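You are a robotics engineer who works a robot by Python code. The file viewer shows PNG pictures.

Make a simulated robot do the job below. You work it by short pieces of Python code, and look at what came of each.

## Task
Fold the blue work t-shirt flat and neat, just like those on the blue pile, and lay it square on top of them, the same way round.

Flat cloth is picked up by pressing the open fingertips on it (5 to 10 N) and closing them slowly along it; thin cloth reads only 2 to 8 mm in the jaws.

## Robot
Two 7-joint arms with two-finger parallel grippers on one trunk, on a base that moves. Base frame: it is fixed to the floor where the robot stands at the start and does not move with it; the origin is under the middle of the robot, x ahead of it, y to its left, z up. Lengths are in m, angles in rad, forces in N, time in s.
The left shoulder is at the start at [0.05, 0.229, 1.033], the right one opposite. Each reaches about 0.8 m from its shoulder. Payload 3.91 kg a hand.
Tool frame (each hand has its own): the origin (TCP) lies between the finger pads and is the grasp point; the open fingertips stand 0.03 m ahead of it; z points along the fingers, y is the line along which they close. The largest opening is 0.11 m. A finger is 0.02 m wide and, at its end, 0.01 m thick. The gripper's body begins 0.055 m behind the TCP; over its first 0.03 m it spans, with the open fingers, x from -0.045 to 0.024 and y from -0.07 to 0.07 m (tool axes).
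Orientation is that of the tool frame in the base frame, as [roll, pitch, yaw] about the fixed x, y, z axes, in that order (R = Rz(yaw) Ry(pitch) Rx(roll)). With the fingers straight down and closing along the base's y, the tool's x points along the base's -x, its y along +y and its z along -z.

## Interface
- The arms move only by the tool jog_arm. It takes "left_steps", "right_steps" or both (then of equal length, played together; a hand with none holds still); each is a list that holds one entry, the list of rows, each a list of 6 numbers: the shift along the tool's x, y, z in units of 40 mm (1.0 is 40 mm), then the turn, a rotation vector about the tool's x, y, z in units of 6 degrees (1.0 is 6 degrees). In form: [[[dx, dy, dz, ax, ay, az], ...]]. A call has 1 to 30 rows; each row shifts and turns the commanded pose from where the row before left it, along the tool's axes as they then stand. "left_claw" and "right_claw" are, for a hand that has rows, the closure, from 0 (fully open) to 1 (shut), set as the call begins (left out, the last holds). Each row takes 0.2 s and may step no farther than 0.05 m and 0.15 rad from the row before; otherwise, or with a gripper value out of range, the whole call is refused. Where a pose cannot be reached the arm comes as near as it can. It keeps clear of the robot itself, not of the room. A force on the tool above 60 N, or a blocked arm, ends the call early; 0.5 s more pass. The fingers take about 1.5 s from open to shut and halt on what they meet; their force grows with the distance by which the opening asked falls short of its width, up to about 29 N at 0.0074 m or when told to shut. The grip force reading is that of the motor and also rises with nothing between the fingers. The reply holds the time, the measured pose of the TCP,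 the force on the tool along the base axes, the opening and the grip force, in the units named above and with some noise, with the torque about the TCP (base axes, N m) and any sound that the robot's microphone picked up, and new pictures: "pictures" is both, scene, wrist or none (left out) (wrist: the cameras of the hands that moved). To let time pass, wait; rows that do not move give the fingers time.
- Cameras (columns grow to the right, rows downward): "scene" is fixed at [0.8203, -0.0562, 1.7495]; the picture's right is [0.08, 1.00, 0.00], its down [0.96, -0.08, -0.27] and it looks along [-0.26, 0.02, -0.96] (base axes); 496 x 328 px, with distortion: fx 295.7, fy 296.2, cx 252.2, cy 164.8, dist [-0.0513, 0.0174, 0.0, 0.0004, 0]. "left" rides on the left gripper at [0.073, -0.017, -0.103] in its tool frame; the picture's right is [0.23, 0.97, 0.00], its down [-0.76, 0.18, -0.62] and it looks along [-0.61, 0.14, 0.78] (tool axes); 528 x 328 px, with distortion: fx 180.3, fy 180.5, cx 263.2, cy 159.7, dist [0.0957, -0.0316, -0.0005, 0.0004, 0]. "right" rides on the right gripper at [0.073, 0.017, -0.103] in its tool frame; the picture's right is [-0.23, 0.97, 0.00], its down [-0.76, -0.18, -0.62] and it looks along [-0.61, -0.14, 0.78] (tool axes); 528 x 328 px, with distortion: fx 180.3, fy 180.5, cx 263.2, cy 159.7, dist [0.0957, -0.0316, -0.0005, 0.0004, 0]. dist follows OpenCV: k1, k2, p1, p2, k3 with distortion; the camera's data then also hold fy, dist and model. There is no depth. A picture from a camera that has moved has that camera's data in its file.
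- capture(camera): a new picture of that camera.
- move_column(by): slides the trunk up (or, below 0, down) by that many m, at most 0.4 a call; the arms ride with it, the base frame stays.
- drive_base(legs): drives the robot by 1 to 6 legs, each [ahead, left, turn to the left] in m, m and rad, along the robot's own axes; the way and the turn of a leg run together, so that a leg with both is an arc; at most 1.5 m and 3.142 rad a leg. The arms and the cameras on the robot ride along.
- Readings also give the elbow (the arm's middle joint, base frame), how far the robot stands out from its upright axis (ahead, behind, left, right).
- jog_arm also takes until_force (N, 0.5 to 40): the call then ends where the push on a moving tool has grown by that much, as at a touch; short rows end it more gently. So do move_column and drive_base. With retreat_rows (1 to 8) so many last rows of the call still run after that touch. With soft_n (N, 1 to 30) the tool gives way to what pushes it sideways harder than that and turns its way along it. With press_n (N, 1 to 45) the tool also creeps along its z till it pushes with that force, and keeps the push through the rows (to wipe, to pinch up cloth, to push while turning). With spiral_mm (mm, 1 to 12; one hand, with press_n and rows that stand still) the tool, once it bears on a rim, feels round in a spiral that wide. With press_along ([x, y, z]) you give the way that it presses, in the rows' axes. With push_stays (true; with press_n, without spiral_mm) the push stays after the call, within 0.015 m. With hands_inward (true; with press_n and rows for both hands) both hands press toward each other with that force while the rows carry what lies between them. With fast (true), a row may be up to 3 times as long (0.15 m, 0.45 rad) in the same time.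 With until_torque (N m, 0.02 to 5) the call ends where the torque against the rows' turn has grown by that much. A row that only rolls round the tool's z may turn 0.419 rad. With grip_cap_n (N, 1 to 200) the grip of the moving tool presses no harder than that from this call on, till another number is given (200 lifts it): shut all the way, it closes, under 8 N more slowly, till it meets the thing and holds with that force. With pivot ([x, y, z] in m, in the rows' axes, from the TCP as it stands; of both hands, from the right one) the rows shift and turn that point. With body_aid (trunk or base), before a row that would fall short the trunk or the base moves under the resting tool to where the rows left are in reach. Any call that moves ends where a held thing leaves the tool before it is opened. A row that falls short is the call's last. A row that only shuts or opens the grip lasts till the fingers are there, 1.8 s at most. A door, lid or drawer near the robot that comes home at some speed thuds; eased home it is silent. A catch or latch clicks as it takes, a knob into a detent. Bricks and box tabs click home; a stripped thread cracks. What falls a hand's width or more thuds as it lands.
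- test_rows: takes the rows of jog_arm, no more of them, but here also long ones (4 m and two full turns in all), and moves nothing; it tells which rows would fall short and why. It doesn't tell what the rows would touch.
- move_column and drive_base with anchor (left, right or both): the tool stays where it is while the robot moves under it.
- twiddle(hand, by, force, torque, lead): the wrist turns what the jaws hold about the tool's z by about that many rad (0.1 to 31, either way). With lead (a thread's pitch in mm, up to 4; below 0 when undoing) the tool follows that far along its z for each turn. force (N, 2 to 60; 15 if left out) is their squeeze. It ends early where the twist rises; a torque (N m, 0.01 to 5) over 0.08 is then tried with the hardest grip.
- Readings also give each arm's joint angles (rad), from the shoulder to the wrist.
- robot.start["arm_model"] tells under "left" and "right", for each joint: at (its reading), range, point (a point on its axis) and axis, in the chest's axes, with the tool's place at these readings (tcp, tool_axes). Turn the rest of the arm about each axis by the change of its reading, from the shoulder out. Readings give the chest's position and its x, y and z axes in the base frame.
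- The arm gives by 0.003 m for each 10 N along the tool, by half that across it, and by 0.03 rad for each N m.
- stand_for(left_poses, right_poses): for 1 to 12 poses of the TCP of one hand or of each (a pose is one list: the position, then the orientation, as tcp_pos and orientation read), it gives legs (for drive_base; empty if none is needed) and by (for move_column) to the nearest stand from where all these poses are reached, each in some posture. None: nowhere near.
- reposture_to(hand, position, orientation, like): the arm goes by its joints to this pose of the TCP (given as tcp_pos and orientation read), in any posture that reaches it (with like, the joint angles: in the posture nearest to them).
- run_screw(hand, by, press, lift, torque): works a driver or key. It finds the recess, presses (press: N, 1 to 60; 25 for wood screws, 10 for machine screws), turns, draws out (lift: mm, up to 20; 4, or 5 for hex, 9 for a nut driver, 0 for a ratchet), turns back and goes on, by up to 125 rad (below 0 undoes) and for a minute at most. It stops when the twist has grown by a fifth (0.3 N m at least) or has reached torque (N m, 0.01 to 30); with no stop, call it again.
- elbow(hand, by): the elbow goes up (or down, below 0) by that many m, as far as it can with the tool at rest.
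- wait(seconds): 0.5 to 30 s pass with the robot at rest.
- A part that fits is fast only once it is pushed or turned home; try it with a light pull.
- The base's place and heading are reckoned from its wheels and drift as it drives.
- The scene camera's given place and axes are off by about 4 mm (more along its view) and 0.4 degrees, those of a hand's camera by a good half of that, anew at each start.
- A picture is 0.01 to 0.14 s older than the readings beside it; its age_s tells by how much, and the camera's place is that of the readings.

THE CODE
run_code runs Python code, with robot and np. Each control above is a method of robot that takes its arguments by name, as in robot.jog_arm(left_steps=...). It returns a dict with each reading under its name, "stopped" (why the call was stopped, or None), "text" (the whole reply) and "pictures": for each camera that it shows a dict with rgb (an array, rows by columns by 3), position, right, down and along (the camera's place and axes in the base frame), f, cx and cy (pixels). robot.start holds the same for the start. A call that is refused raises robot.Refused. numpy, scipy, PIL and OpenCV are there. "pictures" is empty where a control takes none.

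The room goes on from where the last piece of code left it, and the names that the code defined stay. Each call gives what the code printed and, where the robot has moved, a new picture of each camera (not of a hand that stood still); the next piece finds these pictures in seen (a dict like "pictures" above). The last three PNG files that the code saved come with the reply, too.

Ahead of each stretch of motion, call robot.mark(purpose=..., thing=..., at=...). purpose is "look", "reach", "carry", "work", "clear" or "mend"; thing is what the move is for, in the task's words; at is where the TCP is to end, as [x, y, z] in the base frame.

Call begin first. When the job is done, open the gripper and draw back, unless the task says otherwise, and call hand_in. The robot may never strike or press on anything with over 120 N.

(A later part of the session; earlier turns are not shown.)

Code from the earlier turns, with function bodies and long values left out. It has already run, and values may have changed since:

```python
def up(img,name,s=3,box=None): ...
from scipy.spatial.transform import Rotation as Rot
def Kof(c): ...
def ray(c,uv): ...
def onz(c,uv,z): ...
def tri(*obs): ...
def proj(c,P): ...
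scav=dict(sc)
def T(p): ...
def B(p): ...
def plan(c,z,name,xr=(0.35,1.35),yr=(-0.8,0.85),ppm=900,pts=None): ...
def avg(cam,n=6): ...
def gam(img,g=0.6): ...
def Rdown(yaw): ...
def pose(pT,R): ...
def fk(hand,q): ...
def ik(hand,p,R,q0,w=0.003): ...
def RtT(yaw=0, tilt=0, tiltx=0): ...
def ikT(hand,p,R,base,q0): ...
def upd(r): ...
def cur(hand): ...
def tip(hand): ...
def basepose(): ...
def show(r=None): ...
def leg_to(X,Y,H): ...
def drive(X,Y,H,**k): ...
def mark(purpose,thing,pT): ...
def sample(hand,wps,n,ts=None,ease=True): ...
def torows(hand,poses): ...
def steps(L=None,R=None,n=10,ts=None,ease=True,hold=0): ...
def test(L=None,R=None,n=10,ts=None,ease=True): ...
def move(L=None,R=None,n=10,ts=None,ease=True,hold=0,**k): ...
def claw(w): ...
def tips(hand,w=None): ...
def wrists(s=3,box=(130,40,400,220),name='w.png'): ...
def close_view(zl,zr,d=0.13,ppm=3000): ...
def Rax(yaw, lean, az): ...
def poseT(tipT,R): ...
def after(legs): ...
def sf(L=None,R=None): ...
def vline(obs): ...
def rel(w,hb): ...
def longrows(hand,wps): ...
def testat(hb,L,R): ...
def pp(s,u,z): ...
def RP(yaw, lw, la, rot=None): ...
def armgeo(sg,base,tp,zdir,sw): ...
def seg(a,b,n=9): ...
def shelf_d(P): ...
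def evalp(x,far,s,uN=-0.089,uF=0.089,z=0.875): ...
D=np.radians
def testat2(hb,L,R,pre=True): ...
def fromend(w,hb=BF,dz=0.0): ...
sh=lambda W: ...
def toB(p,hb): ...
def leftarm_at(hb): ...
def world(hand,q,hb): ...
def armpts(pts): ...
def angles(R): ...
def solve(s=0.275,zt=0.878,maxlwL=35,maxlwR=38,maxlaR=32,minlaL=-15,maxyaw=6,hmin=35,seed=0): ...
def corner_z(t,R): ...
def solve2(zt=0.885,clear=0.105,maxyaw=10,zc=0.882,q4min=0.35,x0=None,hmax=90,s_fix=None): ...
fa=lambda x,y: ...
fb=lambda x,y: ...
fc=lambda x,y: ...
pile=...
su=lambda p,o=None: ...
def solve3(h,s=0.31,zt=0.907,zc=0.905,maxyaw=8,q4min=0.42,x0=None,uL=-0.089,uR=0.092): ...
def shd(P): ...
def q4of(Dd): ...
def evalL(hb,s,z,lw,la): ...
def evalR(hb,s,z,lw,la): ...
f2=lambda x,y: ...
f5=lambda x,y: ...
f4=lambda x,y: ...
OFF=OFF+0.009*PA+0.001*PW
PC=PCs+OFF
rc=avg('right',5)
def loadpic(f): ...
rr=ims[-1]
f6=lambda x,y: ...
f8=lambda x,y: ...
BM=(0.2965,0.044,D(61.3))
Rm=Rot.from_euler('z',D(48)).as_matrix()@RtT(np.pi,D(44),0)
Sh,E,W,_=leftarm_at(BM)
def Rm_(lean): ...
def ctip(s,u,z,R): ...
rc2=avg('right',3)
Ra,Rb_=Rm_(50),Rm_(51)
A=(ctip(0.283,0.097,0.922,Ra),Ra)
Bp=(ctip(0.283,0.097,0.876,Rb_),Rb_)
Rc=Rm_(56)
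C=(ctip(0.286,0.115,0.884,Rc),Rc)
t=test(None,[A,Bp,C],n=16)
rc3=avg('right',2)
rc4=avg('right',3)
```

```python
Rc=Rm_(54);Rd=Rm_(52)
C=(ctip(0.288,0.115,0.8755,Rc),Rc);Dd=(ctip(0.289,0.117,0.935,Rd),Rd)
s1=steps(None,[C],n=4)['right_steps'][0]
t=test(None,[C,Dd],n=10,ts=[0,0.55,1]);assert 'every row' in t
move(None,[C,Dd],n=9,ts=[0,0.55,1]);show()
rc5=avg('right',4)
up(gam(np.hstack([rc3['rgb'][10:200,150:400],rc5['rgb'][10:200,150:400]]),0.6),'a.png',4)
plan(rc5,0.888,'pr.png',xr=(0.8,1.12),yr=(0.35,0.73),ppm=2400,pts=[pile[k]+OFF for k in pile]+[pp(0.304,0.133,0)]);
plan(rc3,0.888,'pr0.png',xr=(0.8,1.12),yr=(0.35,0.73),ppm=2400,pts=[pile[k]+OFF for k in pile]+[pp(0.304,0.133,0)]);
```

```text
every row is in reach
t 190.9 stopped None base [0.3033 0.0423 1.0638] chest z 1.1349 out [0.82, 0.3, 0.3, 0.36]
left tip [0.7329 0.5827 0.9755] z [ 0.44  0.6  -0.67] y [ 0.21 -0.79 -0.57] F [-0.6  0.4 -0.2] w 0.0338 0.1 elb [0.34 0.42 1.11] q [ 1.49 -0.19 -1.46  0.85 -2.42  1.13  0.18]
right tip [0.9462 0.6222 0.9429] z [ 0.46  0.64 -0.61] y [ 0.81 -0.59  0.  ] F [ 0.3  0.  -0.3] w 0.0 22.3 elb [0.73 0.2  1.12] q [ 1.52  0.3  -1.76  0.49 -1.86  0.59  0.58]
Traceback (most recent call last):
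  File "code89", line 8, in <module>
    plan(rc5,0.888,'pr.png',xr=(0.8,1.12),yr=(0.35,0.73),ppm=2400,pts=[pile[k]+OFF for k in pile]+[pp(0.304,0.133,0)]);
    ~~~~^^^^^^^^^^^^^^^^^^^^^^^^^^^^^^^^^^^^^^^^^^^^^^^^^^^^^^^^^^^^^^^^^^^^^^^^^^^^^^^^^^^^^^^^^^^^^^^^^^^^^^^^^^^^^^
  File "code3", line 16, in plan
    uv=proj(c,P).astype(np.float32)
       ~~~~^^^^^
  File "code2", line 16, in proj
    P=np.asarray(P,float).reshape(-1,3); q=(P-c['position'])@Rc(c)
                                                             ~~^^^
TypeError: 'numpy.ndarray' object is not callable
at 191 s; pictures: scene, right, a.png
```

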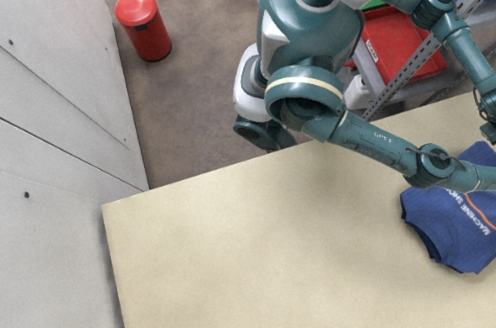

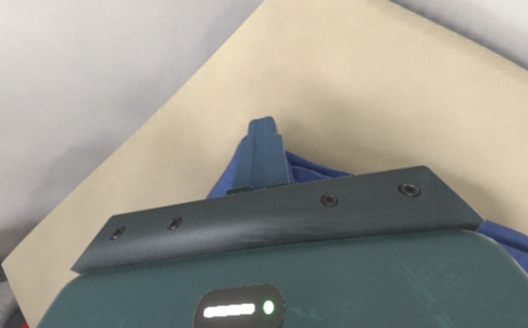

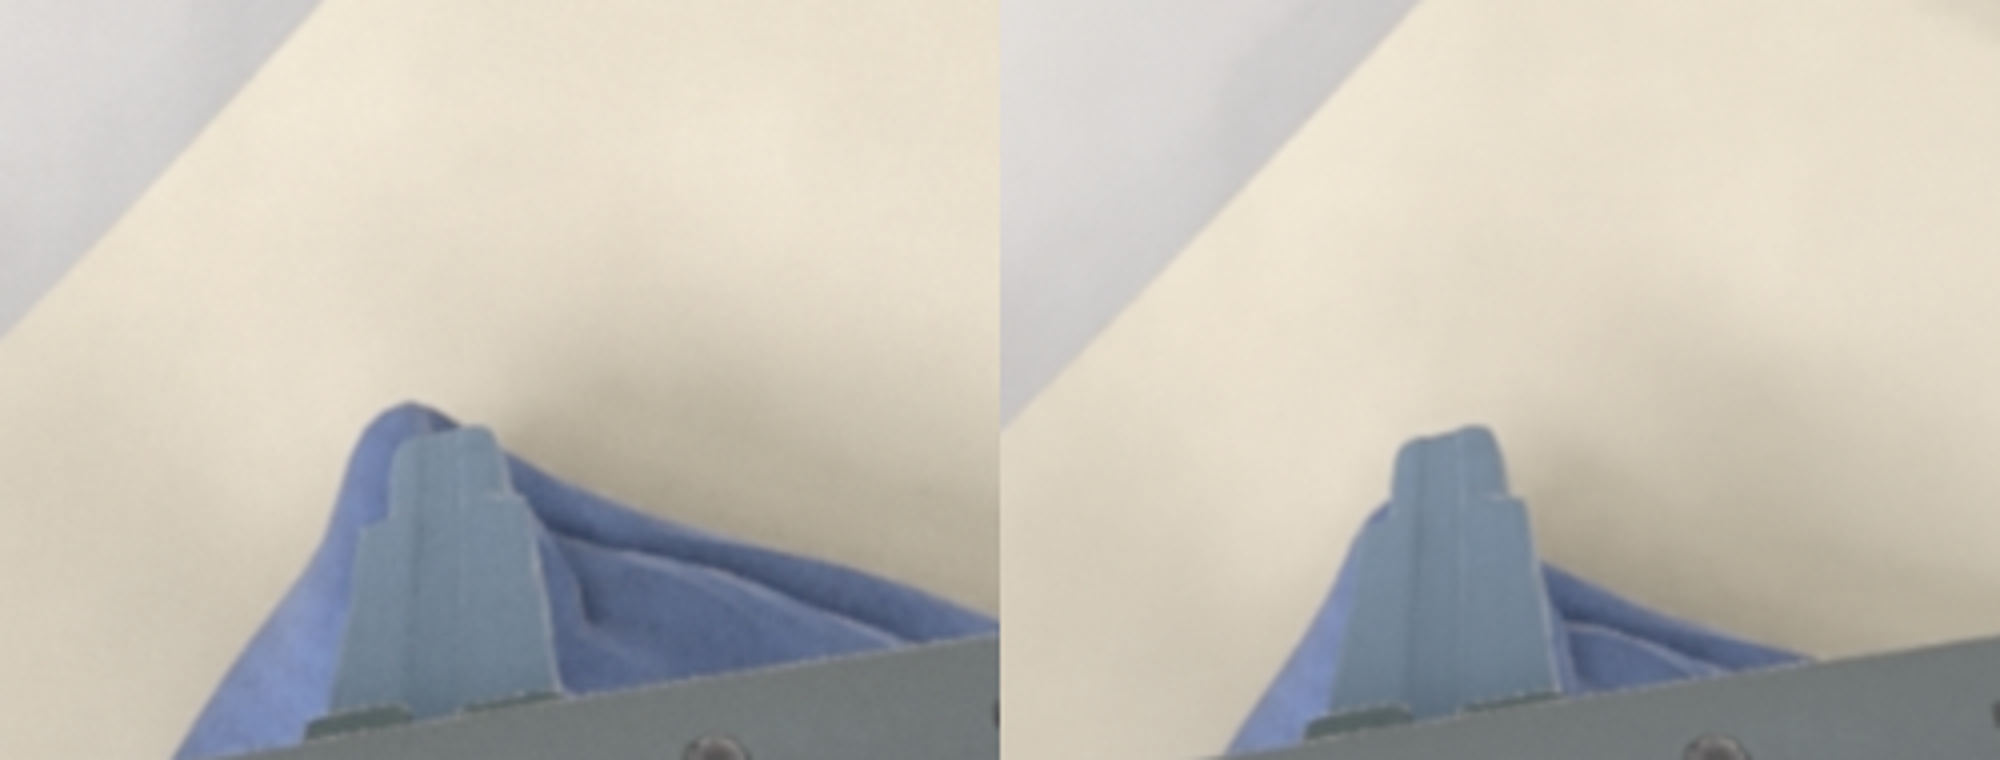

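```python
def Rc(c): return np.c_[c['right'],c['down'],c['along']]
print(proj(rc3,np.array([B(pp(0.315,0.11,0.915))])), (150+410/4,10+402/4))
Re=Rot.from_euler('z',D(45)).as_matrix()@RtT(np.pi,D(38),0)
E1=(pp(0.215,0.075,0.975),Re)
t=test(None,[E1],n=6);assert 'every row' in t
mark('clear','blue work t-shirt',E1[0]-0.03*Re[:,2])
move(None,[E1],n=7,right_claw=0.0);show()
rc6=avg('right',4)
up(gam(rc6['rgb'],0.6),'a.png',3)
plan(rc6,0.888,'pr.png',xr=(0.8,1.12),yr=(0.35,0.73),ppm=2400,pts=[pile[k]+OFF for k in pile]+[pp(0.304,0.133,0)]);
plan(rc2,0.888,'pr0.png',xr=(0.8,1.12),yr=(0.35,0.73),ppm=2400,pts=[pile[k]+OFF for k in pile]+[pp(0.304,0.133,0)]);
print(T(rc6['position']),proj(rc6,np.array([B(pp(0.315,0.11,0.915))]))*3)
```

```text
[[244.8049 115.6931]] (252.5, 110.5)
every row is in reach
t 192.7 stopped None base [0.3033 0.0423 1.0638] chest z 1.1349 out [0.76, 0.3, 0.3, 0.44]
left tip [0.7329 0.5827 0.9755] z [ 0.44  0.6  -0.67] y [ 0.21 -0.79 -0.57] F [-0.7  0.4 -0.2] w 0.0338 0.1 elb [0.34 0.42 1.11] q [ 1.49 -0.19 -1.46  0.85 -2.42  1.13  0.18]
right tip [0.9205 0.5356 0.9753] z [ 0.43  0.44 -0.79] y [ 0.71 -0.7  -0.  ] F [ 0.3 -0.1  0.1] w 0.11 0.2 elb [0.78 0.14 1.17] q [ 1.71  0.56 -1.81  1.01 -1.87  1.02  0.87]
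[0.9159 0.5059 1.1249] [[606.7322 245.3022]]
at 193 s; pictures: scene, right, a.png, pr.png, pr0.png
```

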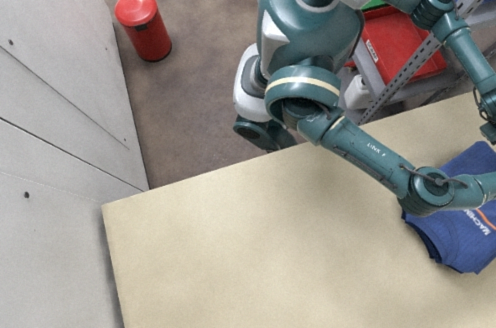

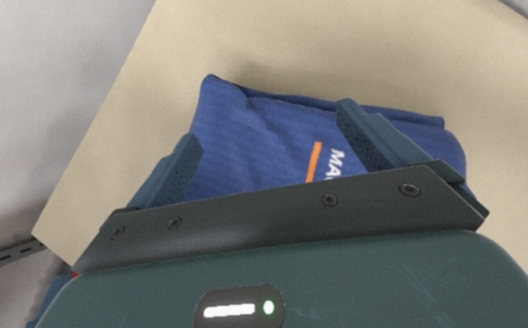

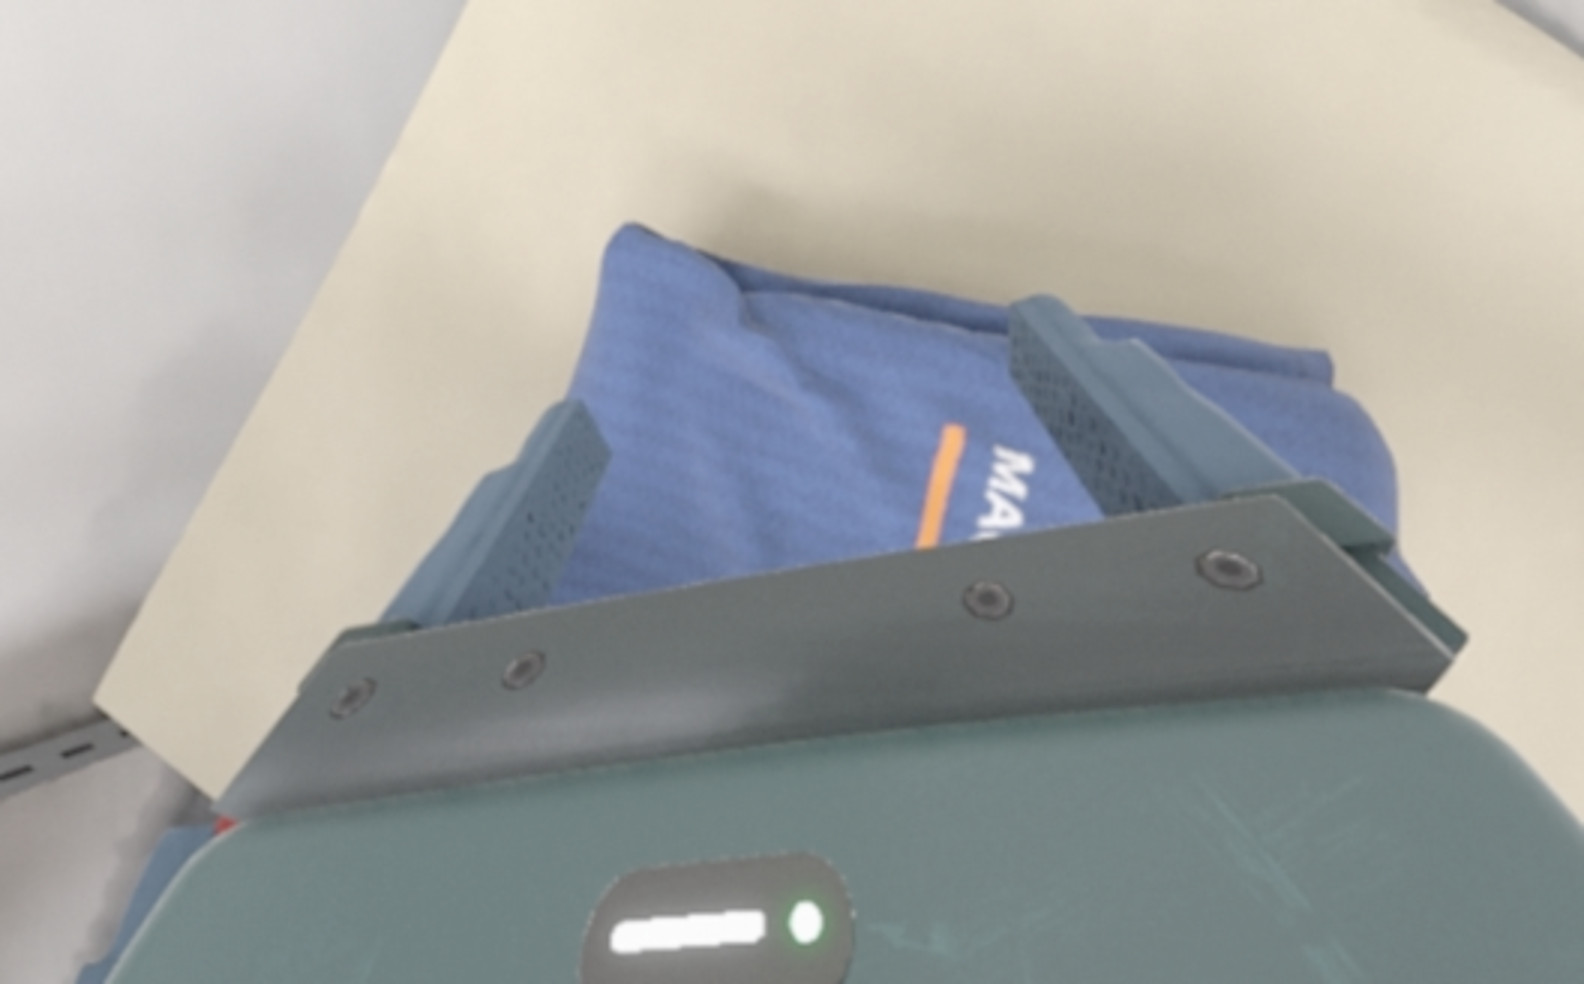

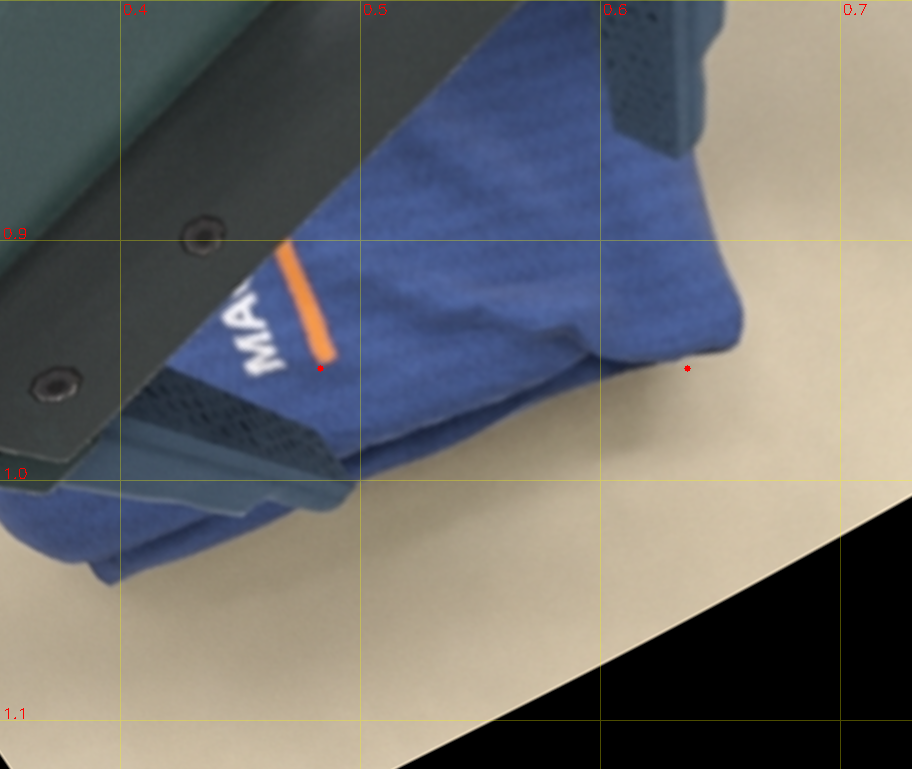

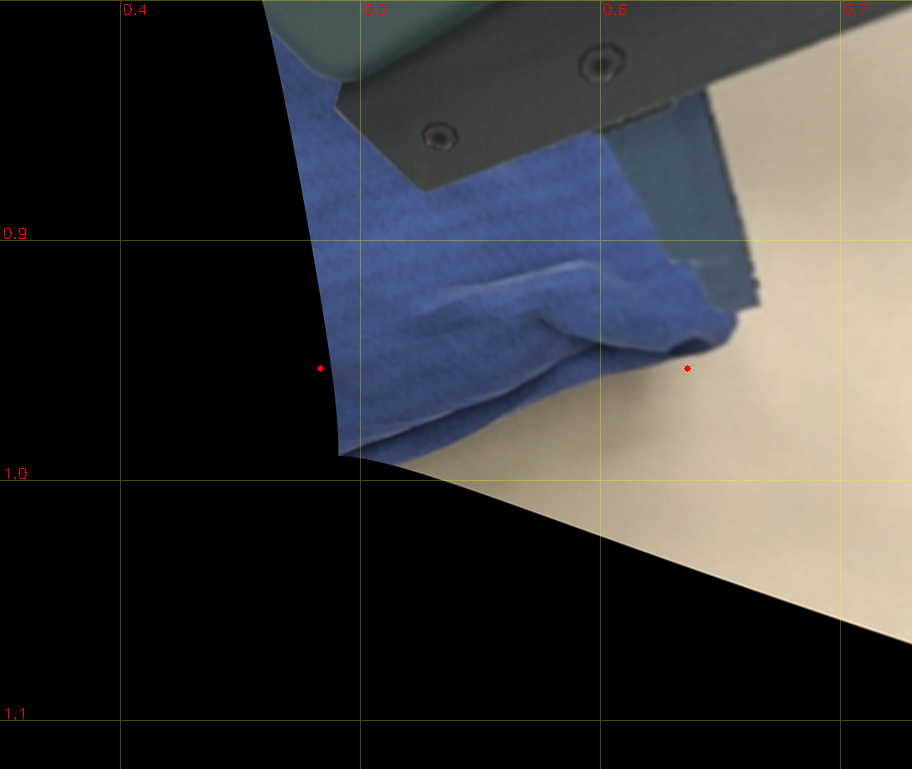

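```python
hbx=(0.29,-0.245,D(50))
print(su(toB(tip('left'),hbx),PC),su(toB(tip('right'),hbx),PC))
mark('clear','blue work t-shirt',toB(cur('right')[0],hbx))
r=drive(*hbx);show();print([l for l in r['text'].split('\n') if not l.startswith(('left_','right_','chest'))])
lc=avg('left',5);rc=avg('right',5)
up(gam(lc['rgb'],0.65),'a.png',5,(120,0,360,190))
up(gam(rc['rgb'],0.65),'b.png',5,(60,40,300,230))
P=np.array([B(pp(0.315,0.115,z)) for z in (0.88,0.90,0.92)])
print((proj(lc,P)-[120,0])*5,(proj(rc,P)-[60,40])*5)
```

```text
[-0.078 -0.112] [-0.202  0.036]
t 195.0 stopped None base [ 0.2864 -0.2451  0.8698] chest z 1.135 out [0.76, 0.3, 0.3, 0.44]
left tip [0.817  0.1972 0.9755] z [ 0.55  0.5  -0.67] y [ 0.05 -0.82 -0.57] F [-0.6  0.2 -0.2] w 0.0338 0.0 elb [0.4  0.12 1.11] q [ 1.49 -0.19 -1.46  0.85 -2.42  1.13  0.18]
right tip [0.9913 0.1138 0.975 ] z [ 0.51  0.34 -0.79] y [ 0.56 -0.83 -0.  ] F [0. 0. 0.] w 0.11 0.0 elb [ 0.78 -0.24  1.17] q [ 1.71  0.56 -1.81  1.01 -1.87  1.02  0.87]
['clock: 195.0', 'trunk travel left (down, up): [-0.355, 0.148]', 'robot x, y, heading: [0.3339, -0.1749, 1.095]', 'stands out: [0.76, 0.3, 0.3, 0.44]']
[[ 16.8497 259.216 ]
 [-37.7147 231.1622]
 [-97.1908 200.7034]] [[ -421.6097    53.0939]
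 [-5300.     -5200.    ]
 [-5300.     -5200.    ]]
at 195 s; pictures: scene, right, left, a.png, b.png
```

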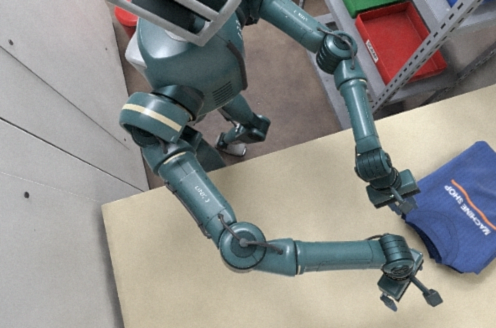

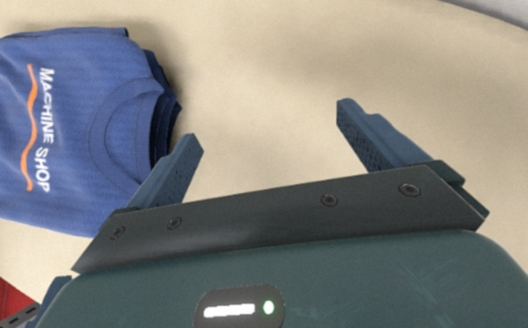

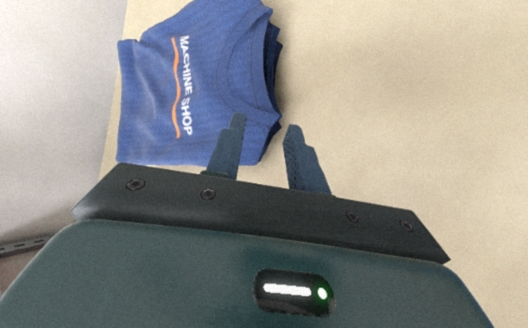

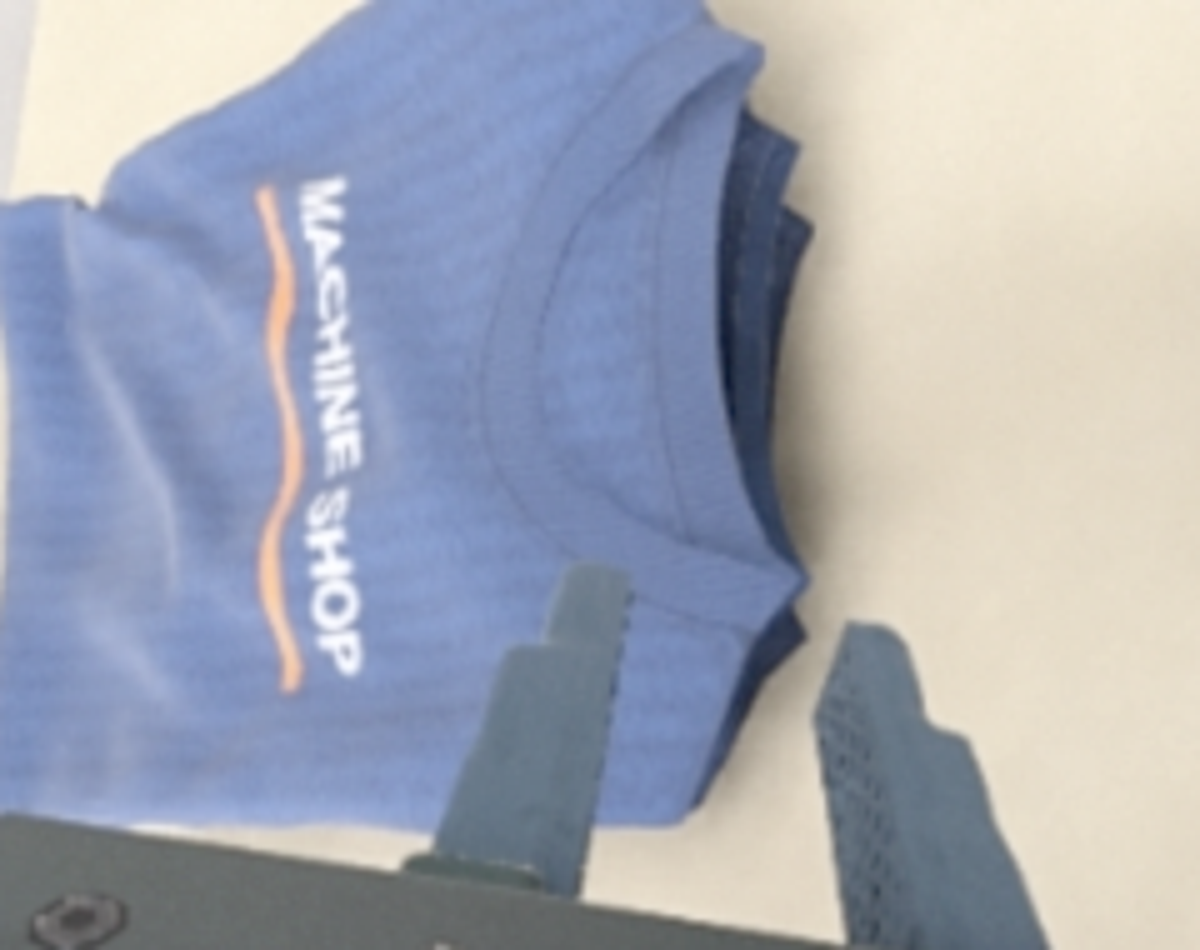

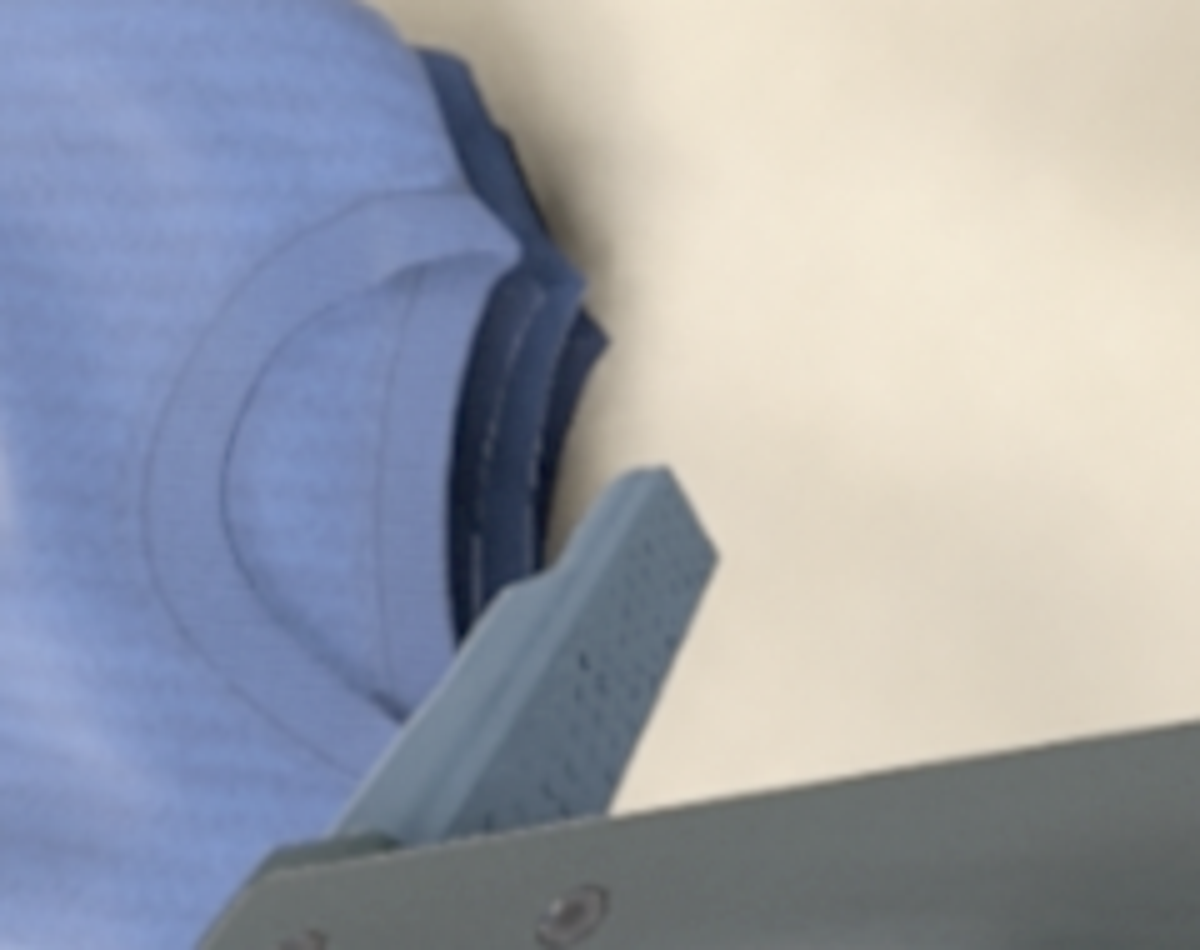

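```python
p,e=tri((lc,(118.0,41.5)),(rc6,(628/3-0.5,228/3-0.5)));print('corner',su(T(p),PC),round(p[2],3),e)
pl_,Rl_=cur('left');pr_,Rr_=cur('right')
RLe=Rot.from_rotvec(0.5*Rot.from_matrix(RtT(np.pi,D(25),D(10))@Rl_.T).as_rotvec()).as_matrix()@Rl_
EL=(np.array([0.745,0.105,1.02]),RLe);ER=(np.array([0.89,-0.05,1.02]),Rr_)
t=test([EL],[ER],n=8);assert 'every row' in t
mark('clear','blue work t-shirt',EL[0]-0.03*RLe[:,2])
move([EL],[ER],n=8,left_claw=0.0,right_claw=0.0);show()
sc=avg('scene',8);lc=avg('left',4)
a=gam(sc['rgb'],0.7)[125:290,385:496];b=gam(scav['rgb'] if isinstance(scav,dict) else scav,0.7)[125:290,385:496]
up(np.hstack([a,b]),'c.png',7)
up(sc['rgb'],'s.png',2)
up(gam(lc['rgb'],0.7),'a.png',4,(0,0,300,220))
```

```text
corner [0.322 0.13 ] 0.889 [0.0047, 0.0047]
every row is in reach
t 197.6 stopped None base [ 0.2863 -0.2455  0.8698] chest z 1.1348 out [0.61, 0.3, 0.3, 0.57]
left tip [0.7447 0.1054 1.0209] z [ 0.49  0.34 -0.8 ] y [ 0.02 -0.92 -0.38] F [-0.7  0.2 -0.1] w 0.1098 0.1 elb [0.37 0.15 1.13] q [ 1.54 -0.05 -1.32  1.33 -2.23  1.49  0.36]
right tip [ 0.89   -0.0497  1.0201] z [ 0.51  0.34 -0.79] y [ 0.56 -0.83 -0.  ] F [ 0.2 -0.  -0.1] w 0.11 0.0 elb [ 0.79 -0.43  1.18] q [ 1.94  1.13 -1.82  1.96 -1.99  1.3   1.17]
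at 198 s; pictures: scene, right, left, c.png, s.png, a.png
```

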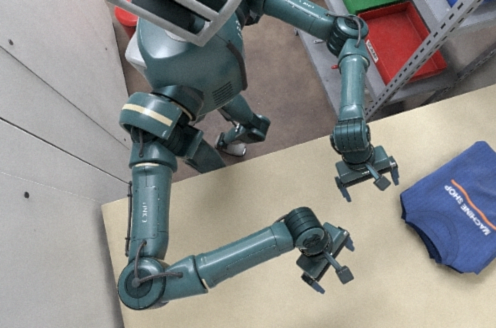

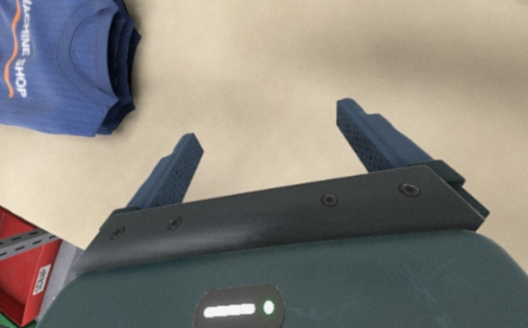

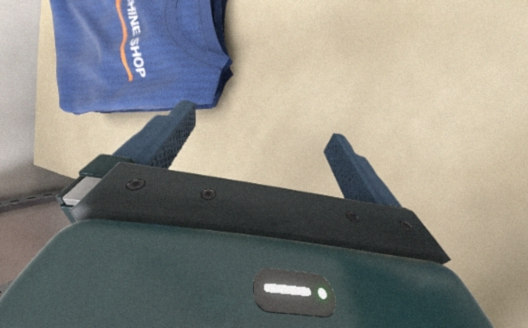

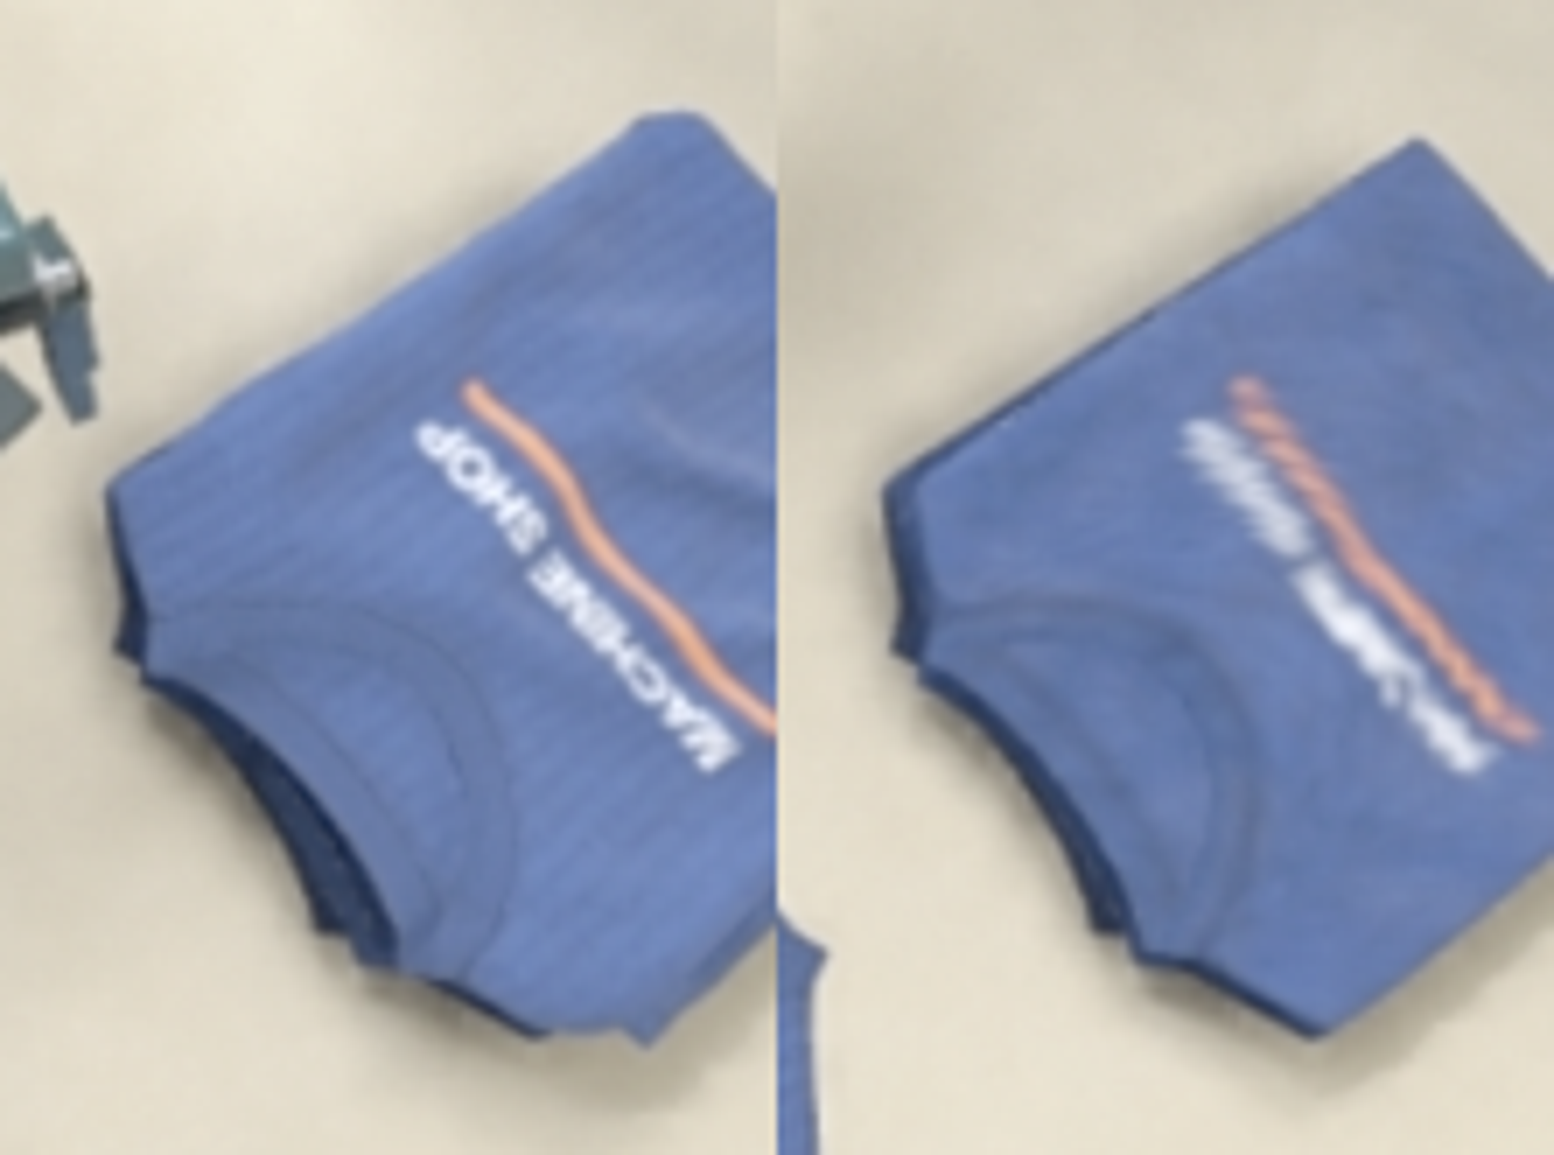

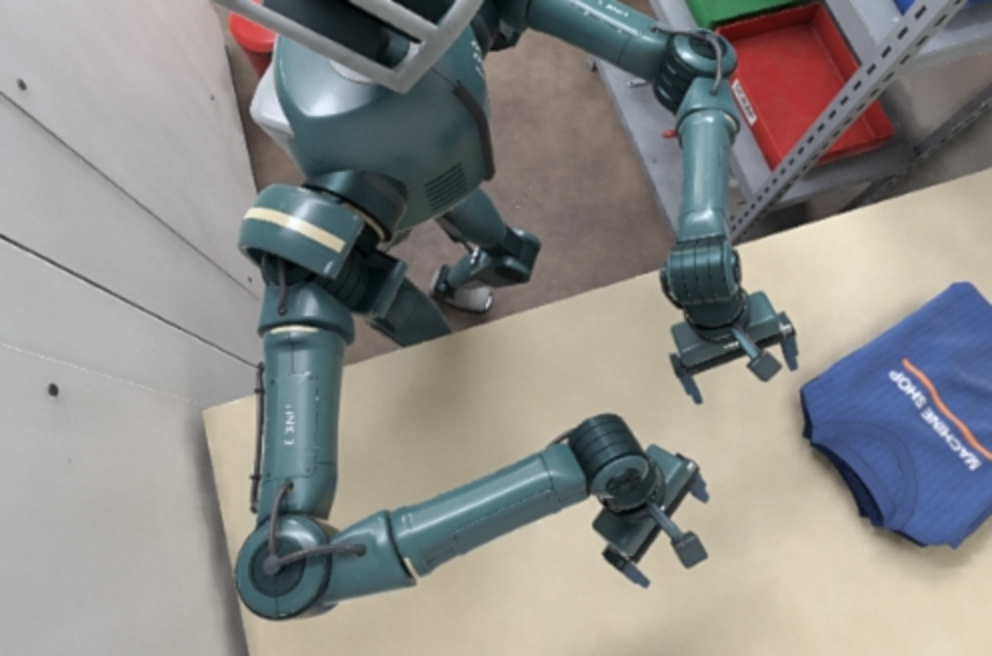

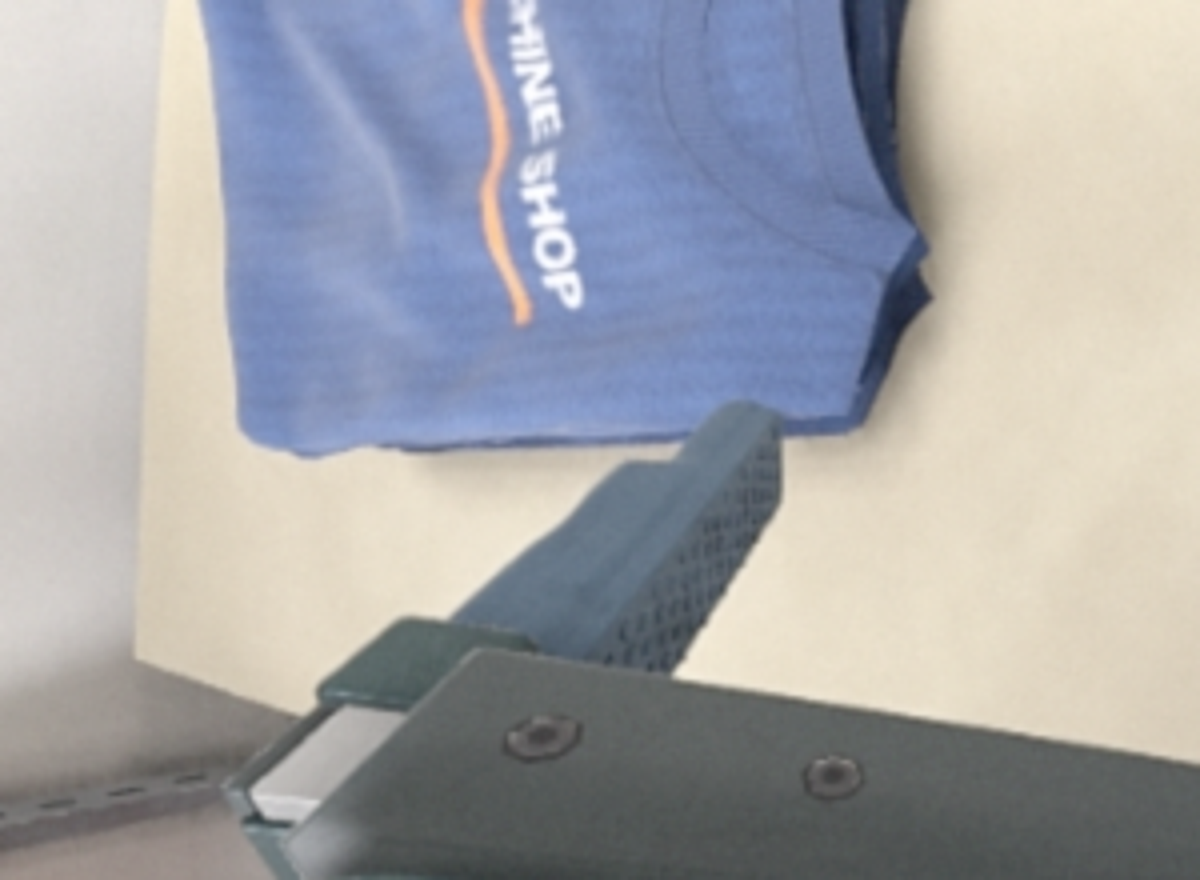

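Request:
hand_in()

```text
Handed in.
```

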